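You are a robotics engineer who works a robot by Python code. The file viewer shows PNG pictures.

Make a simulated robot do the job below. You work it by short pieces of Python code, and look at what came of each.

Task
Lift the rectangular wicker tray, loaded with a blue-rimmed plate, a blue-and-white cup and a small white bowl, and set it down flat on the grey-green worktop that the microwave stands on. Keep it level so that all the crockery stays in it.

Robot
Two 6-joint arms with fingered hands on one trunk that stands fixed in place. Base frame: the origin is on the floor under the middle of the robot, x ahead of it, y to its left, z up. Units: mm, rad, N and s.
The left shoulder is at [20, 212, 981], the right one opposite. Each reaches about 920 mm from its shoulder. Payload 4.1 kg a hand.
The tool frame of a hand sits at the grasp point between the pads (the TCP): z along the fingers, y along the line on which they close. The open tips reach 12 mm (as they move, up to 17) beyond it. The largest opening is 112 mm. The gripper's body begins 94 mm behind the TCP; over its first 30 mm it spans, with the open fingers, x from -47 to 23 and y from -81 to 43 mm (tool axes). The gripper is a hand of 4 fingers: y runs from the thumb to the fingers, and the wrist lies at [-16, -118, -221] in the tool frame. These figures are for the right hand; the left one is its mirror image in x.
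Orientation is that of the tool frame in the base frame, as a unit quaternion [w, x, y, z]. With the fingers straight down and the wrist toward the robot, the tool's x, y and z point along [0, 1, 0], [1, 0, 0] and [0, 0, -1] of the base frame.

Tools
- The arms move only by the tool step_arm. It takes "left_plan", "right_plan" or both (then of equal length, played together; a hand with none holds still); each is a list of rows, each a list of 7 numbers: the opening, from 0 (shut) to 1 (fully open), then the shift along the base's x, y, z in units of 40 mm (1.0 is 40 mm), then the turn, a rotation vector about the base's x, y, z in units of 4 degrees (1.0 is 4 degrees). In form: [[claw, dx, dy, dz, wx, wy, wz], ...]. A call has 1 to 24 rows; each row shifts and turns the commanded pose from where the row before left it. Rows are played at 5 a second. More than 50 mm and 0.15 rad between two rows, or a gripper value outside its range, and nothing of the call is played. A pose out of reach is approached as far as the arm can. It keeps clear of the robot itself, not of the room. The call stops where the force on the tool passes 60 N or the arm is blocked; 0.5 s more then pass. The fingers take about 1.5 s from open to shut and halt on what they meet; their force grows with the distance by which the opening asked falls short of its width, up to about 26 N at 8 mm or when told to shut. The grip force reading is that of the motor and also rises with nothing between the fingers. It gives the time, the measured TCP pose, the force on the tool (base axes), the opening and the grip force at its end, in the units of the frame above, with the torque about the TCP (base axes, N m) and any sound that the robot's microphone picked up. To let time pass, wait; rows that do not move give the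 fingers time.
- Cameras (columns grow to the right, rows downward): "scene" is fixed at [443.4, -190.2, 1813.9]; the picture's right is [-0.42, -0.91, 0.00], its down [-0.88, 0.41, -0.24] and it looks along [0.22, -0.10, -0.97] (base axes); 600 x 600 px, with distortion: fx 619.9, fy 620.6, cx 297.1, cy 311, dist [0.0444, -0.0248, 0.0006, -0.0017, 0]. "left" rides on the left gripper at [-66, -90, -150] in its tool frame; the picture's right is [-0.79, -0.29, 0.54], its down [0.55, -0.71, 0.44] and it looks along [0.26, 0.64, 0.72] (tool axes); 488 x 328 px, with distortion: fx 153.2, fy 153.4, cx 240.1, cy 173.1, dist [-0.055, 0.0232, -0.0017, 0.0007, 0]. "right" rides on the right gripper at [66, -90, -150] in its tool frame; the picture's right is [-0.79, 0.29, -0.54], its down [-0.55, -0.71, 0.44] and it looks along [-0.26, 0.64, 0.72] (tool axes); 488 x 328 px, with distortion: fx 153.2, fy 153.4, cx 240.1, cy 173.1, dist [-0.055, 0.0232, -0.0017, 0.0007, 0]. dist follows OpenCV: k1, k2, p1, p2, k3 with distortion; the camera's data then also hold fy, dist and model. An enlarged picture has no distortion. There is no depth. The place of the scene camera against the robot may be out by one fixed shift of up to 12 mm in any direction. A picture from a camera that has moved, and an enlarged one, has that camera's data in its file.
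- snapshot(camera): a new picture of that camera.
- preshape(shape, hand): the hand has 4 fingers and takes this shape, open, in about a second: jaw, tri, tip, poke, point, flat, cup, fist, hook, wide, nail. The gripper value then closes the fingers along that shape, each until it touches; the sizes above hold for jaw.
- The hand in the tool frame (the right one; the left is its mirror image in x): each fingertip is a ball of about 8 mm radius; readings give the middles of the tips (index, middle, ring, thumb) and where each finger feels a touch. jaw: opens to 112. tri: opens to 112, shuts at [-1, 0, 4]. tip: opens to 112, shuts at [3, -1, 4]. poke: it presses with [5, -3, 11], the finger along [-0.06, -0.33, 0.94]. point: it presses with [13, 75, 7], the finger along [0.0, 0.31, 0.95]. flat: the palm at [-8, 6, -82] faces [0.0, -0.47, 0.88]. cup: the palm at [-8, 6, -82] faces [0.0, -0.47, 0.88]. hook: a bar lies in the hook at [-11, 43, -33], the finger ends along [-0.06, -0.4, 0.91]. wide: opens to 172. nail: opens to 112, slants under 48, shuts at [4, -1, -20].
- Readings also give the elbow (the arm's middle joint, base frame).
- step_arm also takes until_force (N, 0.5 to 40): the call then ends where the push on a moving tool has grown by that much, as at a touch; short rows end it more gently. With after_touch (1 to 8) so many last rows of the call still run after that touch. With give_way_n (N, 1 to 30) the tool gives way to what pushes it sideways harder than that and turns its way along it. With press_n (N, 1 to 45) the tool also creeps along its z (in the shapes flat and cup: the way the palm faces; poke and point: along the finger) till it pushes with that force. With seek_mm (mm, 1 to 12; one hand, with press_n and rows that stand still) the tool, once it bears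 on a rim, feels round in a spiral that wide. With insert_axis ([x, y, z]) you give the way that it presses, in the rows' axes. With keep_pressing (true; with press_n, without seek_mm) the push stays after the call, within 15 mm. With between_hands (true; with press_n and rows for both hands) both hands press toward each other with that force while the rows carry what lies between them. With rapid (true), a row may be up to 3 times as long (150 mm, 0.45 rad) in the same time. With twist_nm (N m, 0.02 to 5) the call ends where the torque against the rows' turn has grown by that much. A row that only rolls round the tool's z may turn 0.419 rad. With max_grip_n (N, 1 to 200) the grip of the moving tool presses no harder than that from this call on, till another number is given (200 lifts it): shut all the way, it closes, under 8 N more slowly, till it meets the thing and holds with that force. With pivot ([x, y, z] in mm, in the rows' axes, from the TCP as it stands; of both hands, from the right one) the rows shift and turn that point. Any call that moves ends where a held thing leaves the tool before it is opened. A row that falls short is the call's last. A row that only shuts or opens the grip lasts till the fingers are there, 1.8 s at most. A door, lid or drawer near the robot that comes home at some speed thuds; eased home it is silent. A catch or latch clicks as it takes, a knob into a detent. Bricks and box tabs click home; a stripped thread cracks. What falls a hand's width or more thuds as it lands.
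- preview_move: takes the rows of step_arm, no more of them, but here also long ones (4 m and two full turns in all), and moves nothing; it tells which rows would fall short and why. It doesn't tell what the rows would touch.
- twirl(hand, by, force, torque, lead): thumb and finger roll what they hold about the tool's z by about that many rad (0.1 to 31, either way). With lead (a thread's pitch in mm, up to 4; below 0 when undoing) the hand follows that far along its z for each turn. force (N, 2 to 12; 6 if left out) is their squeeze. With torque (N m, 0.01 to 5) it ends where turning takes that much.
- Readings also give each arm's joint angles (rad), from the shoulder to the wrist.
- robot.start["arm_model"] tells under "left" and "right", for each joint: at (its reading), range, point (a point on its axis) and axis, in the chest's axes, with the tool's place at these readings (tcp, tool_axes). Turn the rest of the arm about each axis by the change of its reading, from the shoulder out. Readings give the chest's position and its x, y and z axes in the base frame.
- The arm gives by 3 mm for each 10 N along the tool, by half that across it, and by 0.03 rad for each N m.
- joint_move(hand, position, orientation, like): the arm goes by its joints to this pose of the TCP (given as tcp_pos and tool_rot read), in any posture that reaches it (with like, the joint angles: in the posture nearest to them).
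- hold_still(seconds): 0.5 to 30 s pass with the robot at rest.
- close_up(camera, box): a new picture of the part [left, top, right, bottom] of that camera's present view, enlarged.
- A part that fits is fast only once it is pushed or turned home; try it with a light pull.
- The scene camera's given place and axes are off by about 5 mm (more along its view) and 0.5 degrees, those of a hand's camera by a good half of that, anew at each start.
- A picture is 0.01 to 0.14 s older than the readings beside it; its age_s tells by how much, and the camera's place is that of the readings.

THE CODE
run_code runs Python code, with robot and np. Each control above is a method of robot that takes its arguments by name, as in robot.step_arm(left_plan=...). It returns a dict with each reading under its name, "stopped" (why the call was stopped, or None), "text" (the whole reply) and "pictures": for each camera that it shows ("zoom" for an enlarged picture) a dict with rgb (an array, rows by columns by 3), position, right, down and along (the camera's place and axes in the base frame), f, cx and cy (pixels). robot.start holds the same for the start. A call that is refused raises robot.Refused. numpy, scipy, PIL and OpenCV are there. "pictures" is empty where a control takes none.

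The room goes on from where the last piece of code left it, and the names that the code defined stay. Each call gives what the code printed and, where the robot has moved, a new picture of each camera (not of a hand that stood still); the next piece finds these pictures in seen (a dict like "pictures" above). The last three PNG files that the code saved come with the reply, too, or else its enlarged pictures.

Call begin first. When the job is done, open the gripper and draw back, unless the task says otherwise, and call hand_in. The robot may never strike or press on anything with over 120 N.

Request:
begin()

```text
The code runs in /workdir/runs/start0.
t: 0.0
left_tcp_pos: [461.6, 38.2, 1120.9]
left_tool_rot: [-0.001, 0.831, 0.557, 0.0]
left_contact_force: [0.4, -0.5, 0.0]
left_torque: [0.02, -0.01, 0.02]
left_width: 111.9
left_finger_force: 0.1
left_shape: jaw
left_fingertips: [[-12.1, 63.3, 4.1], [10.9, 64.1, 3.5], [34.1, 64.5, -0.1], [-0.7, -63.9, 1.8]]
left_joint angles: [-0.723, 0.234, 0.0, 1.768, -0.606, 0.81, 0.579]
left_elbow: [112.8, 258.8, 1341.4]
right_tcp_pos: [409.7, -466.9, 1119.5]
right_tool_rot: [0.0, 0.831, 0.557, 0.0]
right_contact_force: [0.8, -0.1, -0.3]
right_torque: [0.02, 0.02, 0.03]
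right_width: 111.6
right_finger_force: 0.1
right_shape: jaw
right_fingertips: [[12.3, 63.5, 4.4], [-11.6, 64.2, 4.5], [-34.0, 64.3, 0.6], [-0.6, -64.1, 2.0]]
right_joint angles: [0.131, -0.106, 0.0, 1.784, -0.599, 0.819, 0.415]
right_elbow: [18.5, -341.0, 1330.4]
chest position: [0.8, -0.8, 981.2]
chest axes: [[1.0, 0.0, 0.0], [0.0, 1.0, 0.0], [0.0, 0.0, 1.0]]
at 0 s; pictures: scene, right, left
```

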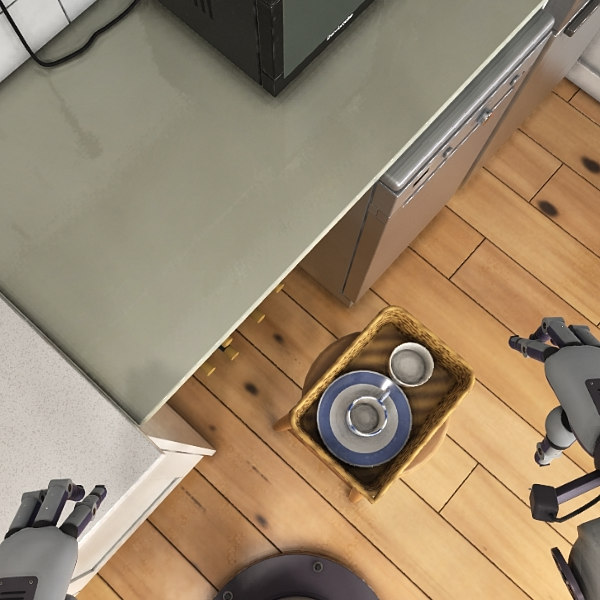

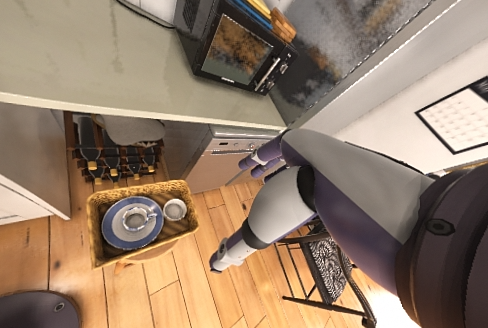

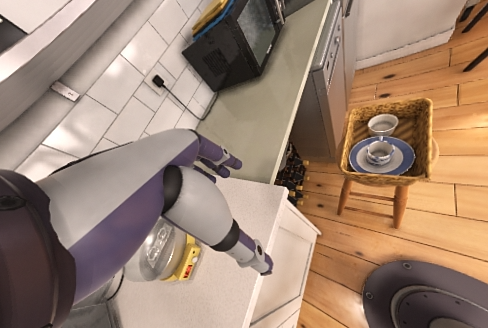

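```python
import numpy as np, cv2
from PIL import Image
s=robot.start
print(s.keys())
for k,v in s['pictures'].items():
    print(k,{a:b for a,b in v.items() if a!='rgb'})
print(s['arm_model'])
z=robot.close_up(camera='scene',box=[260,290,490,520])
print({a:b for a,b in z['pictures']['zoom'].items() if a!='rgb'})
Z1=z['pictures']['zoom']
z=robot.close_up(camera='right',box=[70,160,220,290]);Z2=z['pictures']['zoom']
z=robot.close_up(camera='left',box=[320,80,460,240]);Z3=z['pictures']['zoom']
print(Z1['rgb'].shape,Z2['rgb'].shape,Z3['rgb'].shape)
```

```text
dict_keys(['stopped', 'text', 't', 'left_tcp_pos', 'left_tool_rot', 'left_contact_force', 'left_torque', 'left_width', 'left_finger_force', 'left_shape', 'left_fingertips', 'left_joint angles', 'left_elbow', 'right_tcp_pos', 'right_tool_rot', 'right_contact_force', 'right_torque', 'right_width', 'right_finger_force', 'right_shape', 'right_fingertips', 'right_joint angles', 'right_elbow', 'chest position', 'chest axes', 'pictures', 'arm_model'])
scene {'position': array([ 443.4, -190.2, 1813.9]), 'right': array([-0.4191, -0.9079,  0.    ]), 'down': array([-0.8807,  0.4066, -0.2429]), 'along': array([ 0.2205, -0.1018, -0.9701]), 'f': 619.9, 'cx': 297.1, 'cy': 311.0, 'fy': 620.6, 'dist': array([ 0.0444, -0.0248,  0.0006, -0.0017,  0.    ]), 'model': 'radial', 'age_s': 0.071}
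right {'position': array([ 352. , -370.8, 1268.2]), 'right': array([-0.0343, -0.8419,  0.5385]), 'down': array([-0.867 , -0.2429, -0.435 ]), 'along': array([ 0.4971, -0.4818, -0.7217]), 'f': 153.2, 'cx': 240.1, 'cy': 173.1, 'fy': 153.4, 'dist': array([-0.055 ,  0.0232, -0.0017,  0.0007,  0.    ]), 'model': 'radial', 'age_s': 0.095}
left {'position': array([ 354.5,   11. , 1271.7]), 'right': array([-0.5649, -0.6238, -0.5401]), 'down': array([-0.4462,  0.7815, -0.436 ]), 'along': array([ 0.6941, -0.0053, -0.7199]), 'f': 153.2, 'cx': 240.1, 'cy': 173.1, 'fy': 153.4, 'dist': array([-0.055 ,  0.0232, -0.0017,  0.0007,  0.    ]), 'model': 'radial', 'age_s': 0.087}
{'left': {'at': [-0.72274, 0.23353, 0.0, 1.76802, -0.6065, 0.80913, 0.5791], 'range': [[-2.25147, 2.25147], [-1.46608, 2.05949], [0.0, 0.0], [0.03491, 2.56563], [-2.86234, 2.86234], [-2.00713, 2.00713], [-3.00197, 3.00197]], 'point': [[20.0, 156.6, -151.4], [20.0, 211.9, 0.0], [39.4, 233.1, 107.9], [111.1, 257.7, 359.8], [183.7, 196.0, 377.5], [359.0, 99.0, 362.6], [398.0, 82.9, 306.7]], 'axis': [[0.0, 0.3429, 0.9394], [0.6615, 0.7045, -0.2572], [0.0, 0.0, 0.0], [0.6615, 0.7045, -0.2572], [-0.6814, 0.7078, 0.1862], [0.722, 0.6085, 0.3292], [-0.557, 0.2289, 0.7984]], 'slides': [False, False, False, False, False, False, False], 'tcp': [462.1, 38.7, 141.3], 'tool_axes': [[0.3797, 0.9251, -0.0004], [0.9251, -0.3797, 0.0004], [0.0002, -0.0005, -1.0]]}, 'right': {'at': [0.13073, -0.10647, 0.0, 1.78373, -0.59882, 0.81804, 0.41574], 'range': [[-2.25147, 2.25147], [-1.46608, 2.05949], [0.0, 0.0], [0.03491, 2.56563], [-2.86234, 2.86234], [-2.00713, 2.00713], [-3.00197, 3.00197]], 'point': [[20.0, -156.6, -151.4], [20.0, -211.9, 0.0], [8.2, -248.5, 104.8], [16.6, -339.7, 351.5], [109.0, -360.3, 372.3], [294.2, -437.2, 359.9], [333.2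, -453.1, 304.0]], 'axis': [[0.0, 0.3429, -0.9394], [0.1304, 0.9314, 0.34], [0.0, 0.0, 0.0], [0.1304, 0.9314, 0.34], [0.9859, -0.0854, -0.1442], [0.0484, 0.9688, -0.243], [0.5569, -0.2281, -0.7986]], 'slides': [False, False, False, False, False, False, False], 'tcp': [409.8, -466.7, 138.6], 'tool_axes': [[0.3791, 0.9254, 0.0], [0.9254, -0.3791, 0.0], [0.0, 0.0, -1.0]]}}
{'position': array([ 443.4, -190.2, 1813.9]), 'right': array([-0.4191, -0.9079,  0.    ]), 'down': array([-0.8807,  0.4066, -0.2429]), 'along': array([ 0.2205, -0.1018, -0.9701]), 'f': 1620.8, 'cx': 96.8, 'cy': 55.9, 'age_s': 0.071}
(600, 600, 3) (327, 488, 3) (327, 488, 3)
at 0 s; pictures: 002_zoom.png, 003_zoom.png, 004_zoom.png
```

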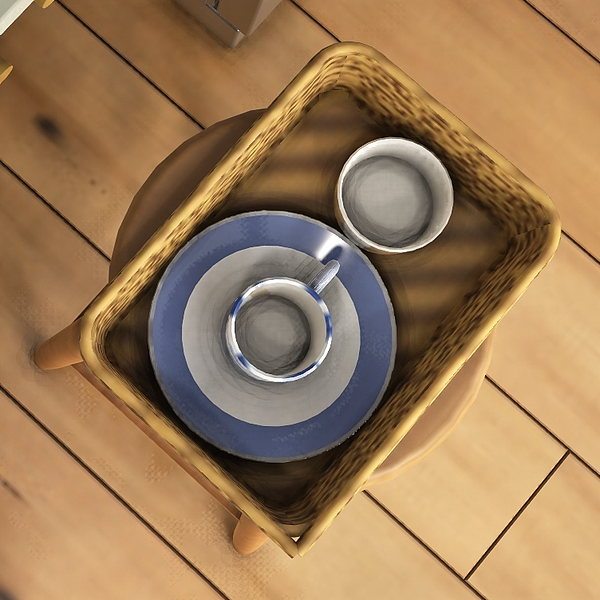

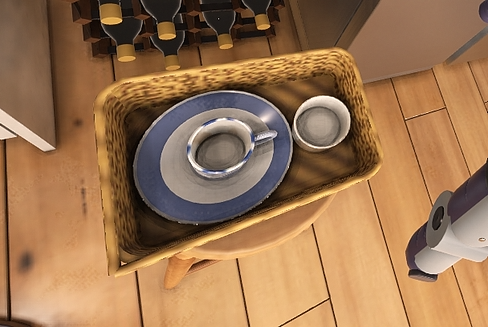

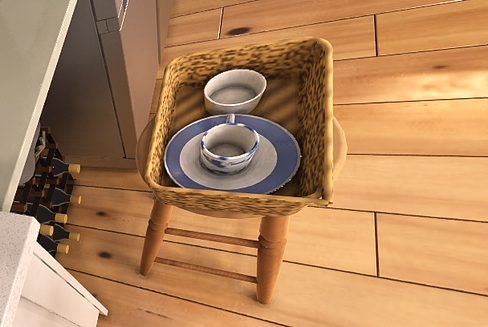

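```python
def ray(c,u,v):
    if 'dist' in c and c.get('dist') is not None:
        K=np.array([[c['f'],0,c['cx']],[0,c.get('fy',c['f']),c['cy']],[0,0,1]])
        x,y=cv2.undistortPointsIter(np.array([[[u,v]]],float),K,np.array(c['dist']),None,None,(3,100,1e-9))[0,0]
    else:
        x=(u-c['cx'])/c['f'];y=(v-c['cy'])/c['f']
    d=np.array(c['along'])+x*np.array(c['right'])+y*np.array(c['down'])
    return np.array(c['position'],float),d/np.linalg.norm(d)
def tri(*obs):
    A=np.zeros((3,3));b=np.zeros(3);R=[]
    for c,u,v in obs:
        p,d=ray(c,u,v);M=np.eye(3)-np.outer(d,d);A+=M;b+=M@p;R.append((p,M))
    X=np.linalg.solve(A,b)
    return X,[round(float(np.linalg.norm(M@(X-p))),1) for p,M in R]
def onz(c,u,v,z):
    p,d=ray(c,u,v);return p+d*(z-p[2])/d[2]
def proj(c,X):
    X=np.array(X,float)-np.array(c['position'])
    q=np.array([X@c['right'],X@c['down'],X@c['along']])
    if c.get('dist') is not None:
        K=np.array([[c['f'],0,c['cx']],[0,c.get('fy',c['f']),c['cy']],[0,0,1]])
        return cv2.projectPoints(q[None],np.zeros(3),np.zeros(3),K,np.array(c['dist']))[0][0,0]
    return np.array([q[0]/q[2]*c['f']+c['cx'],q[1]/q[2]*c['f']+c['cy']])
np.set_printoptions(precision=1,suppress=True,linewidth=150)
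for Z in (Z2,Z3): print({a:b for a,b in Z.items() if a!='rgb'})
cs={'A':[(347,47),(346,53),(170,63)],'B':[(555,220),(380,168),(328,42)],'C':[(300,550),(112,272),(330,203)],'D':[(86,338),(98,98),(147,183)],
'cup':[(279,329),(220,147),(230,143)],'bowl':[(395,194),(321,122),(235,88)],'plate':[(273,336),(213,157),(232,157)]}
for k,v in cs.items():
    print(k,*tri(*[(Z,)+p for Z,p in zip((Z1,Z2,Z3),v)]))
S=s['pictures']
for k in S: Image.fromarray(S[k]['rgb']).resize((S[k]['rgb'].shape[1]*2,S[k]['rgb'].shape[0]*2),Image.LANCZOS).save(f'big_{k}.png')
```

```text
{'position': array([ 352. , -370.8, 1268.2]), 'right': array([-0. , -0.8,  0.5]), 'down': array([-0.9, -0.2, -0.4]), 'along': array([ 0.5, -0.5, -0.7]), 'f': 372.8, 'cx': 482.8, 'cy': 32.0, 'age_s': 0.095}
{'position': array([ 354.5,   11. , 1271.7]), 'right': array([-0.6, -0.6, -0.5]), 'down': array([-0.4,  0.8, -0.4]), 'along': array([ 0.7, -0. , -0.7]), 'f': 304.6, 'cx': -57.3, 'cy': 189.3, 'age_s': 0.087}
A [ 632.6 -478.3  692.3] [6.1, 6.2, 3.2]
B [ 454.4 -552.3  698.6] [6.9, 6.1, 6.0]
C [ 338.3 -293.3  699.7] [5.7, 5.4, 2.2]
D [ 520.4 -222.1  696.1] [4.3, 8.5, 8.0]
cup [ 471.5 -348.4  681.5] [6.6, 5.0, 2.0]
bowl [ 522.2 -466.   667.2] [4.6, 4.1, 1.7]
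plate [ 466.2 -345.4  646.1] [6.0, 2.7, 4.4]
at 0 s; pictures: big_scene.png, big_right.png, big_left.png
```

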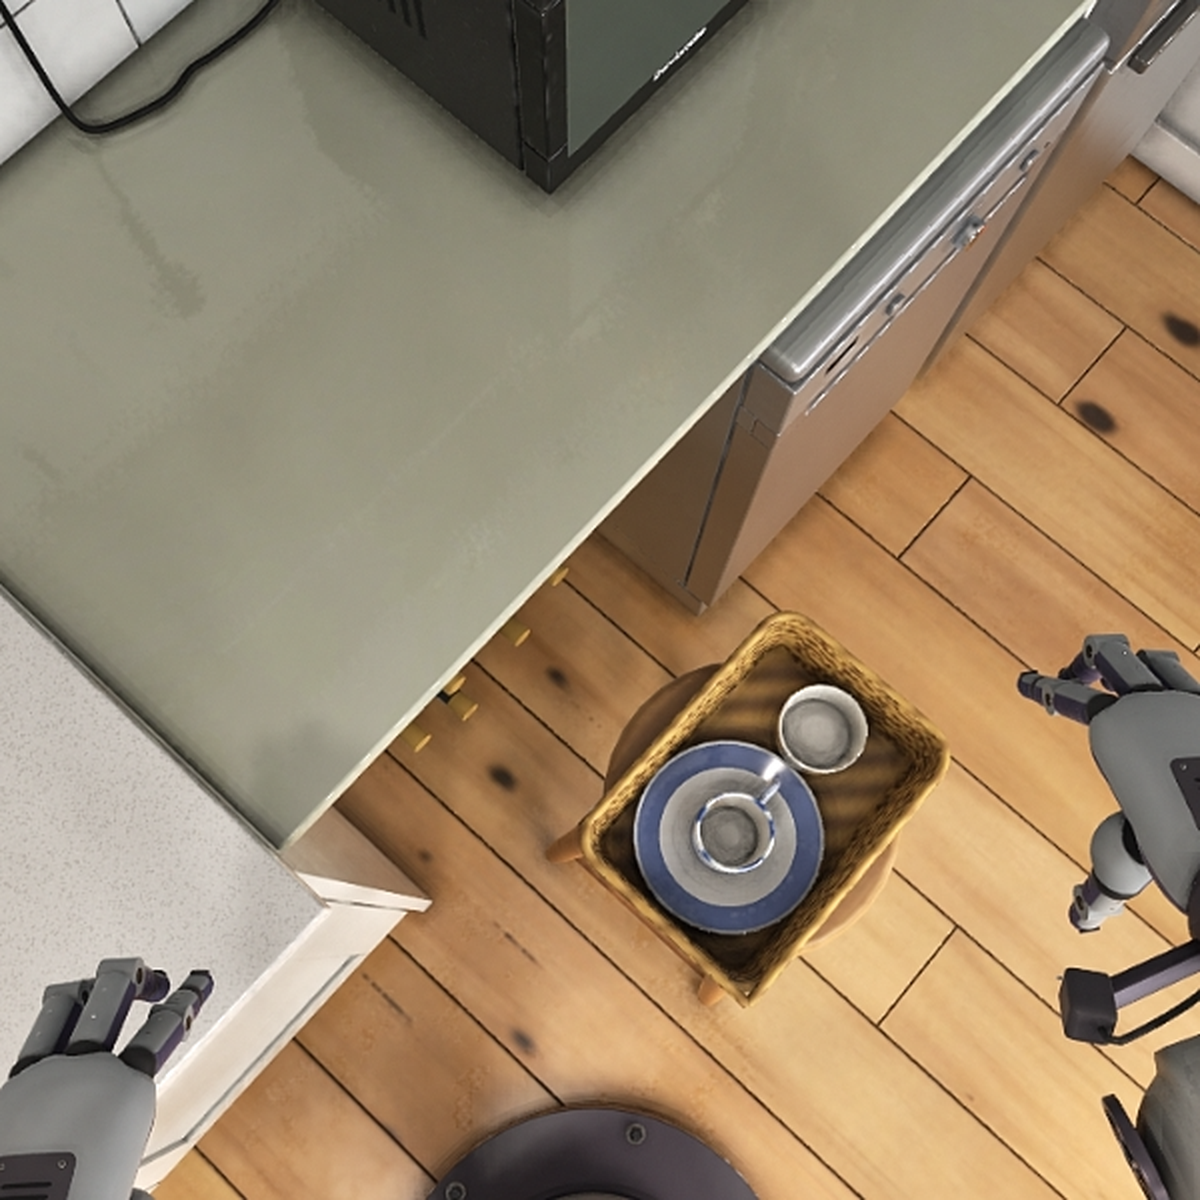

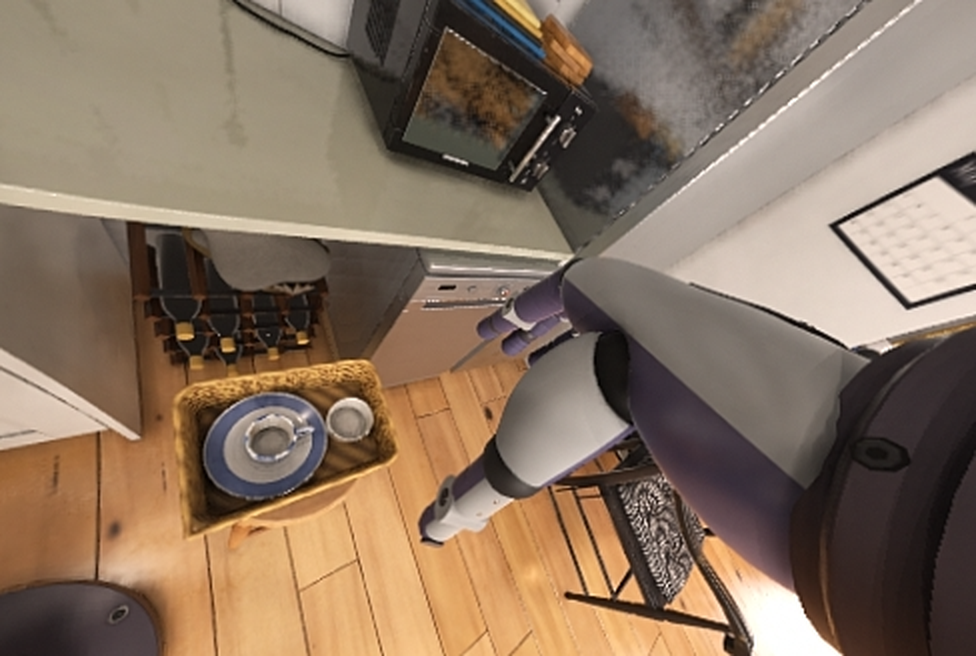

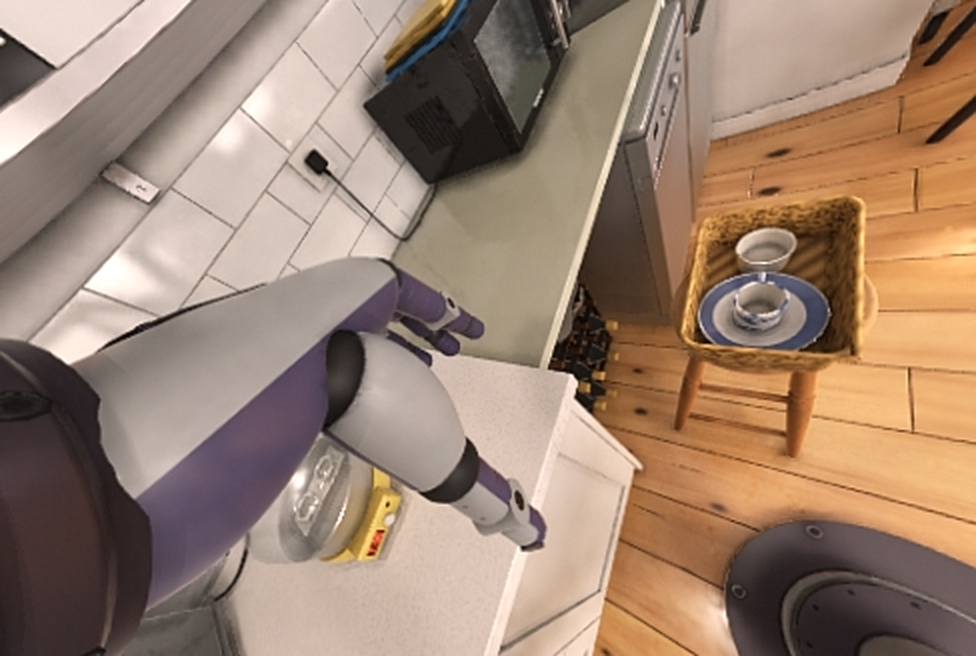

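```python
sc,rc,lc=S['scene'],S['right'],S['left']
print('wt corner',*tri((sc,283/2,848/2),(lc,541/2,368/2)))
print('mw corner',*tri((sc,551/2,192/2),(lc,520/2,150/2),(rc,388/2,150/2)))
print('white corner',*tri((sc,328/2,908/2),(lc,574/2,375/2)))
print('cable',*tri((sc,92/2,130/2),(lc,403/2,239/2)))
print('dw corner',*tri((sc,790/2,380/2),(lc,628/2,142/2),(rc,428/2,270/2)))
for z in (850,870,890):
    print(z,[onz(sc,u/2,v/2,z) for u,v in [(283,848),(600,510),(1080,10),(0,580),(551,192),(300,0),(0,165)]])
    print(z,[onz(rc,u/2,v/2,z) for u,v in [(0,183),(300,222),(560,252)]])
    print(z,[onz(lc,u/2,v/2,z) for u,v in [(541,368),(600,180),(660,5)]])
z=robot.close_up(camera='scene',box=[60,330,260,530]);Z4=z['pictures']['zoom']
z=robot.close_up(camera='left',box=[180,90,330,230]);Z5=z['pictures']['zoom']
z=robot.close_up(camera='right',box=[0,0,220,150]);Z6=z['pictures']['zoom']
```

```text
wt corner [588.9 -16.8 909.8] [4.0, 4.0]
mw corner [ 992.  -407.1  911.7] [2.4, 3.6, 3.8]
white corner [535.  -32.6 926. ] [3.2, 3.2]
cable [1199.4  -88.8  909. ] [3.9, 3.9]
dw corner [ 801.6 -536.3  829. ] [9.9, 14.3, 7.3]
850 [array([600.8,  -1.6, 850. ]), array([ 746.3, -335.3,  850. ]), array([ 995. , -928.5,  850. ]), array([893.1, 125.3, 850. ]), array([1029.3, -419.4,  850. ]), array([1300.1, -293.2,  850. ]), array([1250.5,    5.6,  850. ])]
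850 [array([667.1, -73.5, 850. ]), array([ 774.9, -310.3,  850. ]), array([1060.6, -959. ,  850. ])]
850 [array([624.7, -25.2, 850. ]), array([ 788.7, -404.2,  850. ]), array([1017.1, -962.5,  850. ])]
870 [array([597.5,  -5.5, 870. ]), array([ 740. , -332.3,  870. ]), array([ 983.6, -913.2,  870. ]), array([883.8, 118.8, 870. ]), array([1017.1, -414.6,  870. ]), array([1282.3, -291. ,  870. ]), array([1233.8,    1.5,  870. ])]
870 [array([652. , -87.7, 870. ]), array([ 754.7, -313.2,  870. ]), array([1026.7, -930.8,  870. ])]
870 [array([611.9, -23.5, 870. ]), array([ 768.1, -384.6,  870. ]), array([ 985.7, -916.3,  870. ])]
890 [array([594.3,  -9.4, 890. ]), array([ 733.8, -329.3,  890. ]), array([ 972.1, -897.9,  890. ]), array([874.4, 112.2, 890. ]), array([1004.9, -409.9,  890. ]), array([1264.5, -288.9,  890. ]), array([1217. ,   -2.5,  890. ])]
890 [array([ 636.9, -101.9,  890. ]), array([ 734.5, -316.1,  890. ]), array([ 992.8, -902.7,  890. ])]
890 [array([599. , -21.7, 890. ]), array([ 747.5, -364.9,  890. ]), array([ 954.3, -870.1,  890. ])]
at 0 s; pictures: 005_zoom.png, 006_zoom.png, 007_zoom.png
```

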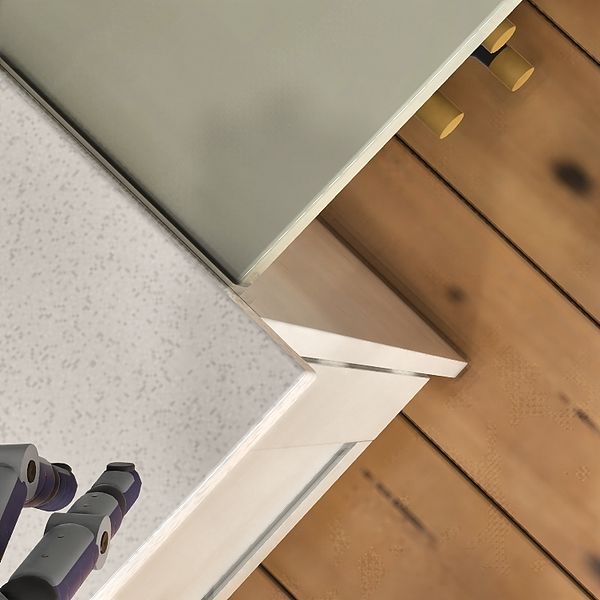

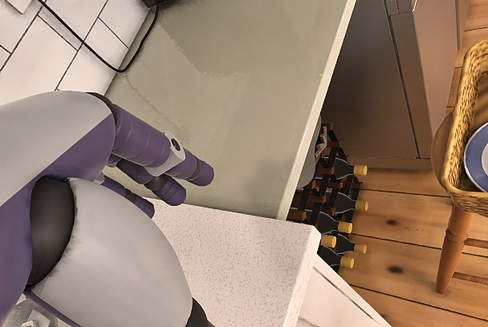

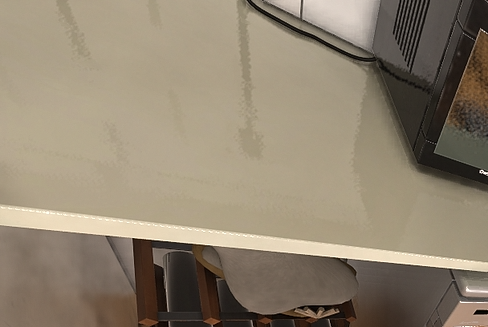

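```python
from scipy.spatial.transform import Rotation as Rot
last=s
def q2R(q): return Rot.from_quat([q[1],q[2],q[3],q[0]])
def R2q(R): q=R.as_quat();return [float(q[3]),float(q[0]),float(q[1]),float(q[2])]
def pose(h,r=None):
    r=r or last
    return np.array(r[h+'_tcp_pos'],float),q2R(r[h+'_tool_rot'])
def frame(y,z=(0,0,-1)):
    z=np.array(z,float);z/=np.linalg.norm(z);y=np.array(y,float);y-=z*(y@z);y/=np.linalg.norm(y)
    return Rot.from_matrix(np.column_stack([np.cross(y,z),y,z]))
def row(c,dp,rv): return [float(c)]+[float(a) for a in np.array(dp)/40]+[float(a) for a in np.degrees(rv)/4]
def prev(h,wps,c=0.5):
    p,R=pose(h);rows=[]
    for P,Q in wps:
        rows.append(row(c,np.array(P)-p,(Q*R.inv()).as_rotvec()));p,R=np.array(P,float),Q
    r=robot.preview_move(**{h+'_plan':rows});return r
U=np.array([0.400,-0.9165,0]);V=np.array([0.9165,0.400,0]);Zv=np.array([0,0,1.])
C0=np.array([486,-386,680.]);C1=np.array([800,-150,980.])
for h,sg,ys in (('left',-1,1),('right',1,-1),('right',1,1)):
    Q=frame(ys*U)
    wps=[(C0+sg*141*U+Zv*200,Q),(C0+sg*141*U,Q),(C0+sg*141*U+Zv*350,Q),(C1+sg*141*U+Zv*50,Q),(C1+sg*141*U,Q),(C1+sg*141*U+Zv*120,Q)]
    if h=='right' and ys==-1: wps=[(pose(h)[0],frame(V))]+wps
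    r=prev(h,wps);print(h,ys,r['text']);print({k:v for k,v in r.items() if k!='text'})
```

```text
left 1 left hand would fall short: row 2, 3, 4, 5, 6 (row 2: the arm can't take that pose from this posture; short by 80.0 mm and 0.017 rad; no clear posture reaches the last pose from here)
left fingertips at the last pose, as now bent (base frame): [[758.0, -83.0, 1097.0], [780.0, -75.0, 1097.0], [801.0, -65.0, 1101.0], [719.0, 38.0, 1099.0]]
{'stopped': None, 'left hand would fall short': "row 2, 3, 4, 5, 6 (row 2: the arm can't take that pose from this posture; short by 80.0 mm and 0.017 rad; no clear posture reaches the last pose from here)", 'left fingertips at the last pose, as now bent (base frame)': [[758.0, -83.0, 1097.0], [780.0, -75.0, 1097.0], [801.0, -65.0, 1101.0], [719.0, 38.0, 1099.0]], 'pictures': {}}
right -1 right hand would fall short: row 2, 3, 4, 5, 6, 7 (row 2: joint 5 at its end (1 is at the shoulder); short by 97.0 mm and 0.559 rad; no clear posture reaches the last pose from here)
right fingertips at the last pose, as now bent (base frame): [[820.0, -226.0, 1096.0], [841.0, -216.0, 1096.0], [862.0, -207.0, 1100.0], [882.0, -338.0, 1098.0]]
{'stopped': None, 'right hand would fall short': 'row 2, 3, 4, 5, 6, 7 (row 2: joint 5 at its end (1 is at the shoulder); short by 97.0 mm and 0.559 rad; no clear posture reaches the last pose from here)', 'right fingertips at the last pose, as now bent (base frame)': [[820.0, -226.0, 1096.0], [841.0, -216.0, 1096.0], [862.0, -207.0, 1100.0], [882.0, -338.0, 1098.0]], 'pictures': {}}
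right 1 right hand would fall short: row 4, 5, 6 (row 4: the arm is stretched; short by 211.0 mm and 0.0 rad; no clear posture reaches the last pose from here)
right fingertips at the last pose, as now bent (base frame): [[893.0, -332.0, 1096.0], [872.0, -342.0, 1096.0], [851.0, -351.0, 1100.0], [831.0, -220.0, 1098.0]]
{'stopped': None, 'right hand would fall short': 'row 4, 5, 6 (row 4: the arm is stretched; short by 211.0 mm and 0.0 rad; no clear posture reaches the last pose from here)', 'right fingertips at the last pose, as now bent (base frame)': [[893.0, -332.0, 1096.0], [872.0, -342.0, 1096.0], [851.0, -351.0, 1100.0], [831.0, -220.0, 1098.0]], 'pictures': {}}
at 0 s; pictures: scene
```

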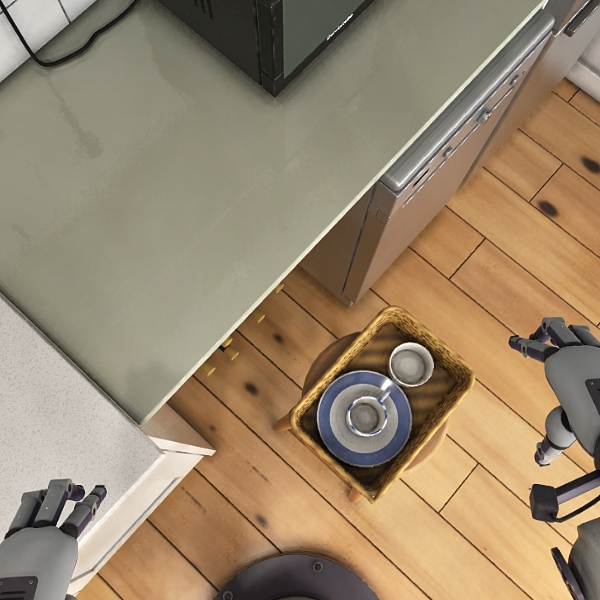

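```python
from scipy.optimize import least_squares
AM=s['arm_model'];CH=np.array([0,0,981.])
def rodr(a,t):
    K=np.array([[0,-a[2],a[1]],[a[2],0,-a[0]],[-a[1],a[0],0]]);return np.eye(3)+np.sin(t)*K+(1-np.cos(t))*K@K
MM={h:dict(at=np.array(AM[h]['at']),P=np.array(AM[h]['point']),A=np.array([np.array(a)/max(np.linalg.norm(a),1e-9) for a in AM[h]['axis']]),tcp=np.array(AM[h]['tcp']),T=np.array(AM[h]['tool_axes']).T,rg=np.array(AM[h]['range'])) for h in AM}
IDX=[0,1,3,4,5,6]
def fk(h,q,full=False):
    m=MM[h];R=np.eye(3);t=np.zeros(3);pts=[];axs=[]
    for i in range(7):
        pts.append(R@m['P'][i]+t+CH);axs.append(R@m['A'][i])
        if i==2: continue
        Ri=rodr(m['A'][i],q[i]-m['at'][i]);t=t+R@(m['P'][i]-Ri@m['P'][i]);R=R@Ri
    p=R@m['tcp']+t+CH;T=R@m['T']
    return (p,T,np.array(pts),np.array(axs)) if full else (p,T)
def ik(h,P,Q,q0,it=40):
    q=np.array(q0,float);rg=MM[h]['rg'];Qm=Q.as_matrix()
    for k in range(it):
        p,T,pts,axs=fk(h,q,True)
        e=np.r_[(P-p)/300,Rot.from_matrix(Qm@T.T).as_rotvec()]
        if np.linalg.norm(e)<1e-4:break
        J=np.array([np.r_[np.cross(axs[i],p-pts[i])/300,axs[i]] for i in IDX]).T
        dq=J.T@np.linalg.solve(J@J.T+1e-3*np.eye(6),e)
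        n=np.abs(dq).max()
        if n>0.4:dq*=0.4/n
        q[IDX]+=dq;q=np.clip(q,rg[:,0],rg[:,1])
    return q,np.linalg.norm(e[:3])*300,np.linalg.norm(e[3:])
np.set_printoptions(precision=2,suppress=True,linewidth=170)
def path(h,wps,q0=None,n=6,pr=True):
    q=np.array(q0 if q0 is not None else last[h+'_joint angles']);p,T=fk(h,q);R=Rot.from_matrix(T);out=[]
    for P,Q in wps:
        rv=(Q*R.inv()).as_rotvec()
        for k in range(1,n+1):
            q,ep,er=ik(h,p+(P-p)*k/n,Rot.from_rotvec(rv*k/n)*R,q)
        p,R=np.array(P,float),Q
        pts=fk(h,q,True)[2]
        if pr: print(h,P.round(),q,round(ep,1),round(er,3),'elb',pts[3].round(),'wr',pts[5].round())
        out.append((q,ep,er))
    return out
for h,sg,ys in (('left',-1,1),('right',1,-1),('right',1,1)):
    Q=frame(ys*U)
    wps=[(C0+sg*141*U+Zv*200,Q),(C0+sg*141*U,Q),(C0+sg*141*U+Zv*350,Q),(C1+sg*141*U+Zv*50,Q),(C1+sg*141*U,Q),(C1+sg*141*U+Zv*120,Q)]
    if h=='right' and ys==-1: wps=[(pose(h)[0],frame(V))]+wps
    path(h,wps);print()
```

```text
left [ 430. -257.  880.] [-0.9   0.94  0.    1.55 -0.12  0.3  -0.2 ] 0.0 0.0 elb [ 221.   40. 1245.] wr [ 397. -142. 1101.]
left [ 430. -257.  680.] [-0.81  1.31  0.    1.53  0.12 -0.04 -0.52] 0.0 0.0 elb [ 275.  -17. 1131.] wr [ 397. -142.  901.]
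left [ 430. -257. 1030.] [-0.95  0.82  0.    1.23 -0.08  0.74 -0.2 ] 0.0 0.0 elb [ 192.   62. 1277.] wr [ 397. -142. 1251.]
left [ 744.  -21. 1030.] [-0.38  1.25  0.    0.03  0.12  1.5  -0.81] 89.9 0.038 elb [ 360.  114. 1103.] wr [ 626.  115. 1216.]
left [744. -21. 980.] [-0.35  1.31  0.    0.03  0.13  1.45 -0.84] 74.7 0.033 elb [ 366.  113. 1081.] wr [ 639.  112. 1177.]
left [ 744.  -21. 1100.] [-0.41  1.18  0.    0.03  0.1   1.57 -0.77] 115.7 0.046 elb [ 348.  117. 1133.] wr [ 604.  120. 1267.]

right [ 410. -467. 1120.] [ 0.36  0.06  0.    1.32  0.16  1.19 -0.89] 0.0 0.0 elb [  76. -358. 1321.] wr [ 308. -529. 1341.]
right [ 542. -515.  880.] [ 0.43  1.    0.    0.43  0.12  1.83 -2.34] 24.6 0.249 elb [ 323. -401. 1092.] wr [ 546. -585. 1095.]
right [ 542. -515.  680.] [ 0.52  1.28  0.    0.43  0.08  1.74 -2.46] 54.6 0.021 elb [ 339. -407.  985.] wr [ 553. -586.  908.]
right [ 542. -515. 1030.] [ 0.36  0.8   0.    0.43  0.14  1.83 -2.24] 43.9 0.443 elb [ 293. -389. 1166.] wr [ 510. -570. 1227.]
right [ 856. -279. 1030.] [-0.    1.02  0.    0.43  0.15  1.78 -1.95] 264.0 0.188 elb [ 356. -268. 1135.] wr [ 632. -346. 1170.]
right [ 856. -279.  980.] [ 0.02  1.07  0.    0.43  0.15  1.78 -1.97] 260.1 0.151 elb [ 364. -268. 1117.] wr [ 641. -346. 1137.]
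right [ 856. -279. 1100.] [-0.03  0.95  0.    0.43  0.15  1.78 -1.91] 275.1 0.239 elb [ 345. -266. 1159.] wr [ 618. -343. 1213.]

right [ 542. -515.  880.] [ 0.3   0.51  0.    1.83 -1.45  0.76  1.94] 0.0 0.0 elb [ 224. -376. 1248.] wr [ 480. -414. 1101.]
right [ 542. -515.  680.] [ 0.5   0.87  0.    1.84 -2.05  0.72  2.52] 0.0 0.0 elb [ 291. -423. 1130.] wr [ 480. -414.  901.]
right [ 542. -515. 1030.] [ 0.14  0.39  0.    1.53 -1.07  1.03  1.47] 0.0 0.0 elb [ 192. -349. 1283.] wr [ 480. -414. 1251.]
right [ 856. -279. 1030.] [-0.22  1.2   0.    0.33 -0.86  1.45  1.31] 148.4 0.146 elb [ 371. -173. 1104.] wr [ 650. -188. 1202.]
right [ 856. -279.  980.] [-0.2   1.25  0.    0.33 -0.87  1.4   1.33] 134.1 0.14 elb [ 378. -173. 1082.] wr [ 662. -187. 1164.]
right [ 856. -279. 1100.] [-0.25  1.12  0.    0.33 -0.85  1.51  1.28] 172.9 0.158 elb [ 360. -174. 1133.] wr [ 630. -189. 1252.]
at 0 s; pictures: none, as the robot has not moved
```

```python
W0=np.array([589,-16,910.]);U=np.array([0.395,-0.9187,0]);V=np.array([0.9187,0.395,0])
def ori(a,b,ys=1,c=0):
    # a: tilt forward (fingers toward +V); b: lean, fingers toward +U
    Q=frame(ys*U)
    Q=Rot.from_rotvec(U*np.radians(a))*Q if (Rot.from_rotvec(U*0.1).apply(-Zv)@V)>0 else Rot.from_rotvec(-U*np.radians(a))*Q
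    sgn=1 if (Rot.from_rotvec(V*0.1).apply(-Zv)@U)>0 else -1
    return Rot.from_rotvec(Zv*np.radians(c))*Rot.from_rotvec(sgn*V*np.radians(b))*Q
C1=W0+180*U+130*V+Zv*65
print(C1)
for h,sg,As,Bs in (('left',-1,(15,25,35),(0,12)),('right',1,(35,45,55),(-10,0,10))):
  for a in As:
    for b in Bs:
        Q=ori(a,b)
        wps=[(C0+sg*139*U+Zv*200,Q),(C0+sg*139*U,Q),(C0+sg*139*U+Zv*150,Q),(C0+sg*139*U+Zv*340,Q),(C1+sg*139*U+Zv*45,Q),(C1+sg*139*U,Q)]
        print('---',h,a,b);path(h,wps);print(prev(h,wps)['text'].split('\n')[0])
```

```text
3  0.    0.3  -0.72  1.02  1.62] 12.7 0.021 elb [ 380. -195. 1082.] wr [ 661. -233. 1161.]
right hand would fall short: row 1, 2, 3, 4, 5, 6 (row 1: joint 6 at its end (1 is at the shoulder); short by 41.0 mm and 0.157 rad; no clear posture reaches the last pose from here; it does with the tool turned by [0.209, -0.471, -0.087] rad about the base axes)
--- right 35 0
right [ 541. -514.  880.] [ 0.71  0.39  0.    1.97 -2.86  0.26  3.  ] 34.2 0.392 elb [ 153. -433. 1252.] wr [ 371. -479. 1064.]
right [ 541. -514.  680.] [ 0.84  0.82  0.    1.88 -2.86  0.53  3.  ] 87.5 0.442 elb [ 217. -499. 1118.] wr [ 373. -499.  871.]
right [ 541. -514.  830.] [ 0.75  0.49  0.    1.96 -2.86  0.33  3.  ] 50.6 0.394 elb [ 172. -451. 1225.] wr [ 374. -488. 1017.]
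right [ 541. -514. 1020.] [ 0.5   0.16  0.    2.01 -1.93  0.21  2.56] 0.0 0.0 elb [ 103. -378. 1305.] wr [ 365. -461. 1192.]
right [ 834. -258. 1020.] [-0.18  1.15  0.    0.46 -0.97  0.96  1.75] 2.6 0.005 elb [ 369. -193. 1113.] wr [ 655. -205. 1190.]
right [ 834. -258.  975.] [-0.16  1.38  0.    0.07 -0.88  1.05  1.58] 0.0 0.0 elb [ 388. -168. 1034.] wr [ 659. -205. 1147.]
right hand would fall short: row 1, 2, 3, 4, 5 (row 1: joint 6 at its end (1 is at the shoulder); short by 89.0 mm and 0.314 rad; another posture of the arm reaches the last pose)
--- right 35 10
right [ 541. -514.  880.] [ 0.7   0.4   0.    2.09 -2.86  0.54  3.  ] 45.0 0.361 elb [ 157. -432. 1250.] wr [ 359. -452. 1040.]
right [ 541. -514.  680.] [ 0.83  0.86  0.    2.   -2.86  0.84  3.  ] 98.3 0.474 elb [ 225. -498. 1106.] wr [ 358. -464.  848.]
right [ 541. -514.  830.] [ 0.74  0.51  0.    2.09 -2.86  0.62  3.  ] 61.0 0.386 elb [ 178. -451. 1221.] wr [ 359. -457.  993.]
right [ 541. -514. 1020.] [ 0.56  0.15  0.    2.05 -2.59  0.31  3.  ] 4.1 0.098 elb [  99. -382. 1305.] wr [ 354. -435. 1169.]
right [ 834. -258. 1020.] [-0.17  1.03  0.    0.86 -1.38  0.84  2.12] 0.0 0.0 elb [ 353. -214. 1152.] wr [ 648. -179. 1169.]
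right [ 834. -258.  975.] [-0.13  1.03  0.    1.01 -1.52  0.79  2.31] 0.0 0.0 elb [ 355. -226. 1147.] wr [ 648. -179. 1124.]
right hand would fall short: row 1, 2, 3, 4 (row 1: joint 4 at its end (1 is at the shoulder); short by 117.0 mm and 0.401 rad; another posture of the arm reaches the last pose)
--- right 45 -10
right [ 541. -514.  880.] [ 0.5   0.42  0.    1.85  0.38 -0.13  0.45] 0.0 0.0 elb [ 181. -406. 1257.] wr [ 350. -496. 1043.]
right [ 541. -514.  680.] [ 0.62  0.87  0.    1.89 -0.1  -0.62  0.83] 0.0 0.0 elb [ 270. -454. 1119.] wr [ 350. -496.  843.]
right [ 541. -514.  830.] [ 0.52  0.52  0.    1.94  0.09 -0.31  0.72] 0.0 0.0 elb [ 206. -418. 1231.] wr [ 350. -496.  993.]
right [ 541. -514. 1020.] [ 0.57  0.17  0.    1.98 -1.78 -0.01  2.56] 1.1 0.007 elb [ 102. -385. 1302.] wr [ 352. -497. 1185.]
right [ 834. -258. 1020.] [-0.13  0.99  0.    0.78 -0.93  0.72  1.99] 0.0 0.0 elb [ 349. -231. 1158.] wr [ 644. -240. 1183.]
right [ 834. -258.  975.] [-0.09  0.98  0.    0.98 -1.12  0.6   2.21] 0.0 0.0 elb [ 348. -246. 1158.] wr [ 644. -240. 1138.]
right hand would fall short: row 1, 2, 3, 4 (row 1: the arm can't take that pose from this posture; short by 114.0 mm and 0.471 rad; another posture of the arm reaches the last pose)
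--- right 45 0
right [ 541. -514.  880.] [ 0.73  0.39  0.    1.71 -2.86  0.01  3.  ] 87.7 0.496 elb [ 151. -435. 1251.] wr [ 392. -529. 1115.]
right [ 541. -514.  680.] [ 0.82  0.78  0.    1.37 -2.86 -0.    3.  ] 176.2 0.492 elb [ 217. -491. 1134.] wr [ 441. -595.  979.]
right [ 541. -514.  830.] [ 0.76  0.48  0.    1.64 -2.86  0.01  3.  ] 114.5 0.493 elb [ 169. -451. 1227.] wr [ 405. -548. 1086.]
right [ 541. -514. 1020.] [ 0.65  0.17  0.    1.87 -2.86 -0.    3.  ] 10.9 0.423 elb [  98. -391. 1300.] wr [ 353. -476. 1186.]
right [ 834. -258. 1020.] [-0.12  0.93  0.    1.05 -1.38  0.64  2.35] 0.0 0.0 elb [ 337. -244. 1176.] wr [ 633. -216. 1165.]
right [ 834. -258.  975.] [-0.07  0.94  0.    1.16 -1.58  0.59  2.57] 0.0 0.0 elb [ 342. -255. 1166.] wr [ 633. -216. 1120.]
right hand would fall short: row 1, 2, 3, 4, 5 (row 1: the arm can't take that pose from this posture; short by 146.0 mm and 0.576 rad; another posture of the arm reaches the last pose)
--- right 45 10
right [ 541. -514.  880.] [ 0.81  0.35  0.    1.68 -2.86  0.05  3.  ] 155.7 0.436 elb [ 133. -438. 1257.] wr [ 367. -559. 1131.]
right [ 541. -514.  680.] [ 0.87  0.7   0.    1.34 -2.86  0.01  3.  ] 258.4 0.454 elb [ 192. -494. 1156.] wr [ 414. -629. 1022.]
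right [ 541. -514.  830.] [ 0.83  0.43  0.    1.6  -2.86  0.04  3.  ] 185.5 0.44 elb [ 148. -453. 1236.] wr [ 379. -579. 1108.]
right [ 541. -514. 1020.] [ 0.68  0.15  0.    1.83 -2.86  0.07  3.  ] 62.3 0.424 elb [  92. -391. 1301.] wr [ 347. -491. 1198.]
right [ 834. -258. 1020.] [-0.1   0.91  0.    1.18 -1.76  0.68  2.62] 0.0 0.0 elb [ 334. -251. 1180.] wr [ 624. -194. 1142.]
right [ 834. -258.  975.] [-0.06  0.94  0.    1.25 -1.92  0.67  2.79] 0.0 0.0 elb [ 342. -259. 1165.] wr [ 624. -194. 1097.]
right hand would fall short: row 1, 2, 3, 4, 5 (row 1: the arm can't take that pose from this posture; short by 167.0 mm and 0.628 rad; another posture of the arm reaches the last pose)
--- right 55 -10
right [ 541. -514.  880.] [ 0.55  0.43  0.    2.06 -0.2  -0.46  1.08] 0.0 0.0 elb [ 182. -415. 1250.] wr [ 327. -500. 1012.]
right [ 541. -514.  680.] [ 0.68  0.92  0.    1.95 -0.28 -0.84  1.03] 0.0 0.0 elb [ 267. -468. 1096.] wr [ 327. -500.  812.]
right [ 541. -514.  830.] [ 0.59  0.55  0.    2.07 -0.22 -0.58  1.07] 0.0 0.0 elb [ 208. -431. 1219.] wr [ 327. -500.  962.]
right [ 541. -514. 1020.] [ 0.44  0.19  0.    1.86  0.09 -0.01  0.86] 1.0 0.007 elb [ 115. -377. 1303.] wr [ 326. -503. 1151.]
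right [ 834. -258. 1020.] [ 0.03  0.93  0.    0.7   2.4  -0.57 -1.34] 0.0 0.0 elb [ 340. -287. 1160.] wr [ 621. -244. 1152.]
right [ 834. -258.  975.] [ 0.05  0.95  0.    0.78  2.29 -0.49 -1.22] 0.0 0.0 elb [ 344. -290. 1151.] wr [ 621. -244. 1107.]
right hand would fall short: row 1, 4, 5, 6 (row 1: the arm can't take that pose from this posture; short by 121.0 mm and 0.541 rad; another posture of the arm reaches the last pose)
--- right 55 0
right [ 541. -514.  880.] [ 0.53  0.46  0.    2.11 -0.08 -0.67  0.87] 0.0 0.0 elb [ 190. -415. 1245.] wr [ 319. -481.  993.]
right [ 541. -514.  680.] [ 0.67  0.97  0.    1.98 -0.21 -1.04  0.87] 0.0 0.0 elb [ 276. -466. 1081.] wr [ 319. -481.  793.]
right [ 541. -514.  830.] [ 0.57  0.58  0.    2.12 -0.12 -0.79  0.88] 0.0 0.0 elb [ 217. -431. 1211.] wr [ 319. -481.  943.]
right [ 541. -514. 1020.] [ 0.42  0.18  0.    1.92  0.27 -0.2   0.58] 0.0 0.0 elb [ 113. -375. 1305.] wr [ 319. -481. 1133.]
right [ 834. -258. 1020.] [-0.02  0.91  0.    0.78  2.04 -0.53 -1.11] 0.0 0.0 elb [ 337. -274. 1170.] wr [ 613. -224. 1133.]
right [ 834. -258.  975.] [-0.01  0.95  0.    0.84  1.88 -0.48 -0.93] 0.0 0.0 elb [ 343. -273. 1159.] wr [ 613. -224. 1088.]
right hand would fall short: row 1, 2, 3 (row 1: the arm can't take that pose from this posture; short by 154.0 mm and 0.681 rad; another posture of the arm reaches the last pose)
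--- right 55 10
right [ 541. -514.  880.] [ 0.52  0.5   0.    2.17 -0.05 -0.89  0.73] 0.0 0.0 elb [ 202. -416. 1236.] wr [ 312. -464.  971.]
right [ 541. -514.  680.] [ 0.67  1.03  0.    1.99 -0.19 -1.24  0.73] 0.0 0.0 elb [ 285. -464. 1061.] wr [ 312. -464.  771.]
right [ 541. -514.  830.] [ 0.56  0.63  0.    2.16 -0.09 -1.02  0.74] 0.0 0.0 elb [ 230. -432. 1198.] wr [ 312. -464.  921.]
right [ 541. -514. 1020.] [ 0.41  0.19  0.    2.03  0.18 -0.45  0.56] 0.0 0.0 elb [ 117. -374. 1304.] wr [ 312. -464. 1111.]
right [ 834. -258. 1020.] [-0.07  0.91  0.    0.85  1.65 -0.55 -0.83] 0.0 0.0 elb [ 336. -258. 1176.] wr [ 605. -208. 1111.]
right [ 834. -258.  975.] [-0.07  0.96  0.    0.91  1.48 -0.54 -0.63] 0.0 0.0 elb [ 344. -255. 1162.] wr [ 605. -208. 1066.]
right hand would fall short: row 1, 2, 3, 4, 5, 6 (row 1: the arm can't take that pose from this posture; short by 178.0 mm and 0.75 rad; another posture of the arm reaches the last pose)
at 0 s; pictures: scene
```

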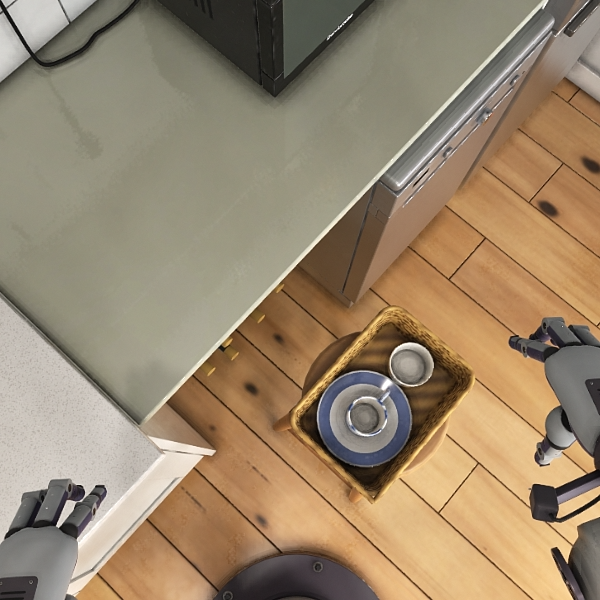

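```python
import time
rng=np.random.default_rng(0)
def allik(h,P,Q):
    sols=[];rg=MM[h]['rg']
    q0=np.array([0.5,0.9,0,1.8,0,0.5,0]) if h=='right' else np.array([-0.8,1.2,0,1.6,0,0.5,0])
    for a5 in (-2,0,2):
      for a6 in (-0.8,0.8):
        for a7 in (-2,0,2):
            q0[4:]=a5,a6,a7
            q,ep,er=ik(h,P,Q,q0,30)
            if ep<0.5 and er<0.005 and not any(np.abs(q-t).max()<0.1 for t in sols): sols.append(q)
    return sols
def track(h,q,poses):
    rg=MM[h]['rg'];qs=[]
    for P,Q in poses:
        qn,ep,er=ik(h,P,Q,q,20)
        if ep>1 or er>0.01: return None
        qs.append(qn);q=qn
    qs=np.array(qs)
    marg=np.minimum(qs-rg[:,0],rg[:,1]-qs)[:,IDX].min()
    return qs,marg,np.abs(qs[:,5]).min(),np.abs(np.diff(qs,axis=0)).max()
def interp(wps,step=30):
    out=[wps[0]]
    for a,b in zip(wps[:-1],wps[1:]):
        n=max(1,int(np.ceil(np.linalg.norm(b[:3]-a[:3])/step)))
        out+=[a+(b-a)*k/n for k in range(1,n+1)]
    return out
def sdz(s_,d_,z_,yaw=0): 
    p=W0+s_*U+d_*V;return np.array([p[0],p[1],z_,yaw])
s0=(C0-W0)@U;d0=(C0-W0)@V;print(s0,d0)
def traypath(yaw=0,se=180,de=130): return interp([sdz(s0,d0,680),sdz(s0,d0,730),sdz(240,-170,1020,yaw/2),sdz(se,de,1015,yaw),sdz(se,de,975,yaw)])
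def handposes(tp,sg,Q):
    return [(w[:3]+Rot.from_rotvec(Zv*np.radians(w[3])).apply(sg*139*U),Rot.from_rotvec(Zv*np.radians(w[3]))*Q) for w in tp]
t0=time.time()
tp=traypath()
for h,sg,As,Bs in (('left',-1,(20,30,40,50),(-10,0,12,24)),('right',1,(30,35,40,45,50),(-20,-10,0,10,20))):
  for a in As:
    for b in Bs:
        Q=ori(a,b);hp=handposes(tp,sg,Q)
        for q in allik(h,*hp[0]):
            r=track(h,q,hp)
            if r: print(h,a,b,'marg %.2f minq6 %.2f maxstep %.2f'%r[1:],r[0][0],r[0][-1])
print(time.time()-t0)
```

```text
299.234 -240.7761
left 30 -10 marg 0.46 minq6 0.46 maxstep 0.30 [-0.84  1.35  0.    1.73 -2.21  0.55  1.54] [-0.48  1.05  0.    0.77 -0.37  0.82 -0.82]
left 30 0 marg 0.26 minq6 0.35 maxstep 0.21 [-0.77  1.34  0.    1.82 -2.6   0.68  1.91] [-0.44  0.94  0.    1.03 -0.27  0.54 -0.84]
left 30 24 marg 0.57 minq6 0.16 maxstep 0.27 [-0.97  1.45  0.    1.82  0.38 -1.08 -0.78] [-0.28  0.8   0.    1.56 -0.96 -0.28 -0.06]
left 40 -10 marg 0.63 minq6 0.49 maxstep 0.15 [-0.89  1.39  0.    1.75 -2.23  0.73  1.53] [-0.49  0.93  0.    1.19 -0.76  0.49 -0.52]
left 40 0 marg 0.34 minq6 0.19 maxstep 0.29 [-0.83  1.39  0.    1.84 -2.52  0.87  1.82] [-0.41  0.84  0.    1.43 -1.15  0.19 -0.07]
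left 40 24 marg 0.54 minq6 0.22 maxstep 0.21 [-1.04  1.52  0.    1.74  0.55 -1.17 -0.93] [-0.36  0.8   0.    1.57 -0.29 -0.31 -0.77]
left 50 -10 marg 0.60 minq6 0.32 maxstep 0.17 [-0.94  1.44  0.    1.76 -2.24  0.9   1.5 ] [-0.42  0.86  0.    1.48 -1.63  0.32  0.21]
left 50 0 marg 0.41 minq6 0.19 maxstep 0.20 [-0.89  1.46  0.    1.83 -2.45  1.05  1.75] [-0.3   0.82  0.    1.53 -2.43  0.2   1.02]
left 50 24 marg 0.47 minq6 0.36 maxstep 0.10 [-1.1   1.59  0.    1.64  0.69 -1.27 -1.07] [-0.41  0.82  0.    1.6   0.04 -0.47 -1.16]
right 30 20 marg 0.06 minq6 0.71 maxstep 0.46 [ 0.47  0.98  0.    1.93  0.35 -1.13  0.2 ] [-0.13  1.18  0.    0.36  1.87 -0.96 -1.5 ]
right 35 10 marg 0.15 minq6 0.49 maxstep 0.39 [ 0.52  0.92  0.    1.93  0.24 -0.93  0.35] [-0.08  1.12  0.    0.41  2.07 -0.88 -1.51]
right 35 20 marg 0.43 minq6 0.67 maxstep 0.25 [ 0.51  1.    0.    1.96  0.23 -1.19  0.3 ] [-0.13  1.09  0.    0.56  1.76 -0.85 -1.28]
right 40 0 marg 0.19 minq6 0.26 maxstep 0.37 [ 0.57  0.89  0.    1.91  0.1  -0.75  0.56] [-0.02  1.08  0.    0.45  2.29 -0.82 -1.53]
right 40 10 marg 0.46 minq6 0.45 maxstep 0.23 [ 0.56  0.94  0.    1.96  0.12 -1.01  0.47] [-0.07  1.04  0.    0.6   1.96 -0.76 -1.31]
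right 40 20 marg 0.45 minq6 0.65 maxstep 0.20 [ 0.55  1.02  0.    1.98  0.12 -1.25  0.39] [-0.12  1.04  0.    0.7   1.64 -0.77 -1.08]
right 45 -10 marg 0.02 minq6 0.02 maxstep 1.17 [ 0.62  0.87  0.    1.89 -0.1  -0.62  0.83] [ 0.04  1.06  0.    0.49  2.5  -0.77 -1.56]
right 45 -10 marg 0.02 minq6 0.02 maxstep 0.36 [ 0.88  0.88  0.    1.74  2.58  0.52 -2.03] [ 0.04  1.06  0.    0.49  2.5  -0.77 -1.56]
right 45 0 marg 0.49 minq6 0.23 maxstep 0.35 [ 0.61  0.91  0.    1.94 -0.02 -0.85  0.68] [-0.01  1.01  0.    0.63  2.18 -0.68 -1.35]
right 45 10 marg 0.47 minq6 0.42 maxstep 0.22 [ 0.59  0.97  0.    1.98  0.01 -1.09  0.57] [-0.07  1.    0.    0.73  1.84 -0.66 -1.11]
right 45 20 marg 0.42 minq6 0.66 maxstep 0.18 [ 0.59  1.04  0.    1.99  0.01 -1.31  0.47] [-0.11  1.01  0.    0.81  1.5  -0.71 -0.87]
right 50 0 marg 0.49 minq6 0.21 maxstep 0.39 [ 0.64  0.94  0.    1.97 -0.13 -0.95  0.78] [-0.01  0.97  0.    0.75  2.06 -0.57 -1.16]
right 50 10 marg 0.43 minq6 0.45 maxstep 0.19 [ 0.63  0.99  0.    1.99 -0.1  -1.17  0.66] [-0.06  0.97  0.    0.83  1.68 -0.59 -0.89]
right 50 20 marg 0.38 minq6 0.66 maxstep 0.16 [ 0.63  1.06  0.    1.99 -0.1  -1.38  0.54] [-0.11  0.99  0.    0.9   1.33 -0.66 -0.65]
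19.829090118408203
at 0 s; pictures: none, as the robot has not moved
```

```python
QL=ori(30,-3);QR=ori(42,8)
def sdzof(p): return np.array([(p-W0)@U,(p-W0)@V,p[2]])
HL=C0-139*U+Zv*290;HR=C0+139*U+Zv*290
qL=ik('left',HL,QL,[-0.85,0.8,0,1.8,-1.6,0.5,1.2]);qR=ik('right',HR,QR,[0.45,0.3,0,2.0,0.3,-0.5,0.4])
print(qL,qR)
for h,q in (('right',qR[0]),('left',qL[0])):
    q0=np.array(last[h+'_joint angles'])
    for t in np.linspace(0,1,6):
        p,T,pts,_=fk(h,q0+(q-q0)*t,True);print(h,p.round(),sdzof(p).round(),'wr',pts[5].round())
```

```text
(array([-1.04,  0.82,  0.  ,  1.75, -1.32,  0.5 ,  0.75]), np.float64(0.011181251418264898), np.float64(2.7382188147097047e-05)) (array([ 0.41,  0.25,  0.  ,  1.85,  0.87, -0.29, -0.22]), np.float64(0.0014252306537995325), np.float64(8.901650634850267e-06))
right [ 410. -467. 1119.] [ 343. -343. 1119.] wr [ 294. -437. 1341.]
right [ 457. -429. 1087.] [ 328. -284. 1087.] wr [ 313. -449. 1292.]
right [ 501. -414. 1066.] [ 331. -238. 1066.] wr [ 326. -456. 1242.]
right [ 535. -427. 1046.] [ 356. -212. 1046.] wr [ 334. -458. 1193.]
right [ 551. -464. 1016.] [ 397. -211. 1016.] wr [ 337. -456. 1147.]
right [ 541. -514.  970.] [ 438. -241.  970.] wr [ 339. -450. 1105.]
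left [ 462.   39. 1122.] [-100.  -95. 1122.] wr [ 359.   99. 1343.]
left [ 478.  -14. 1102.] [ -45. -101. 1102.] wr [ 365.   36. 1321.]
left [ 484.  -73. 1078.] [  11. -119. 1078.] wr [ 362.  -27. 1293.]
left [ 479. -136. 1049.] [  67. -148. 1049.] wr [ 350.  -88. 1259.]
left [ 461. -199. 1013.] [ 117. -189. 1013.] wr [ 329. -146. 1220.]
left [ 431. -258.  970.] [ 160. -241.  970.] wr [ 300. -198. 1176.]
at 0 s; pictures: none, as the robot has not moved
```

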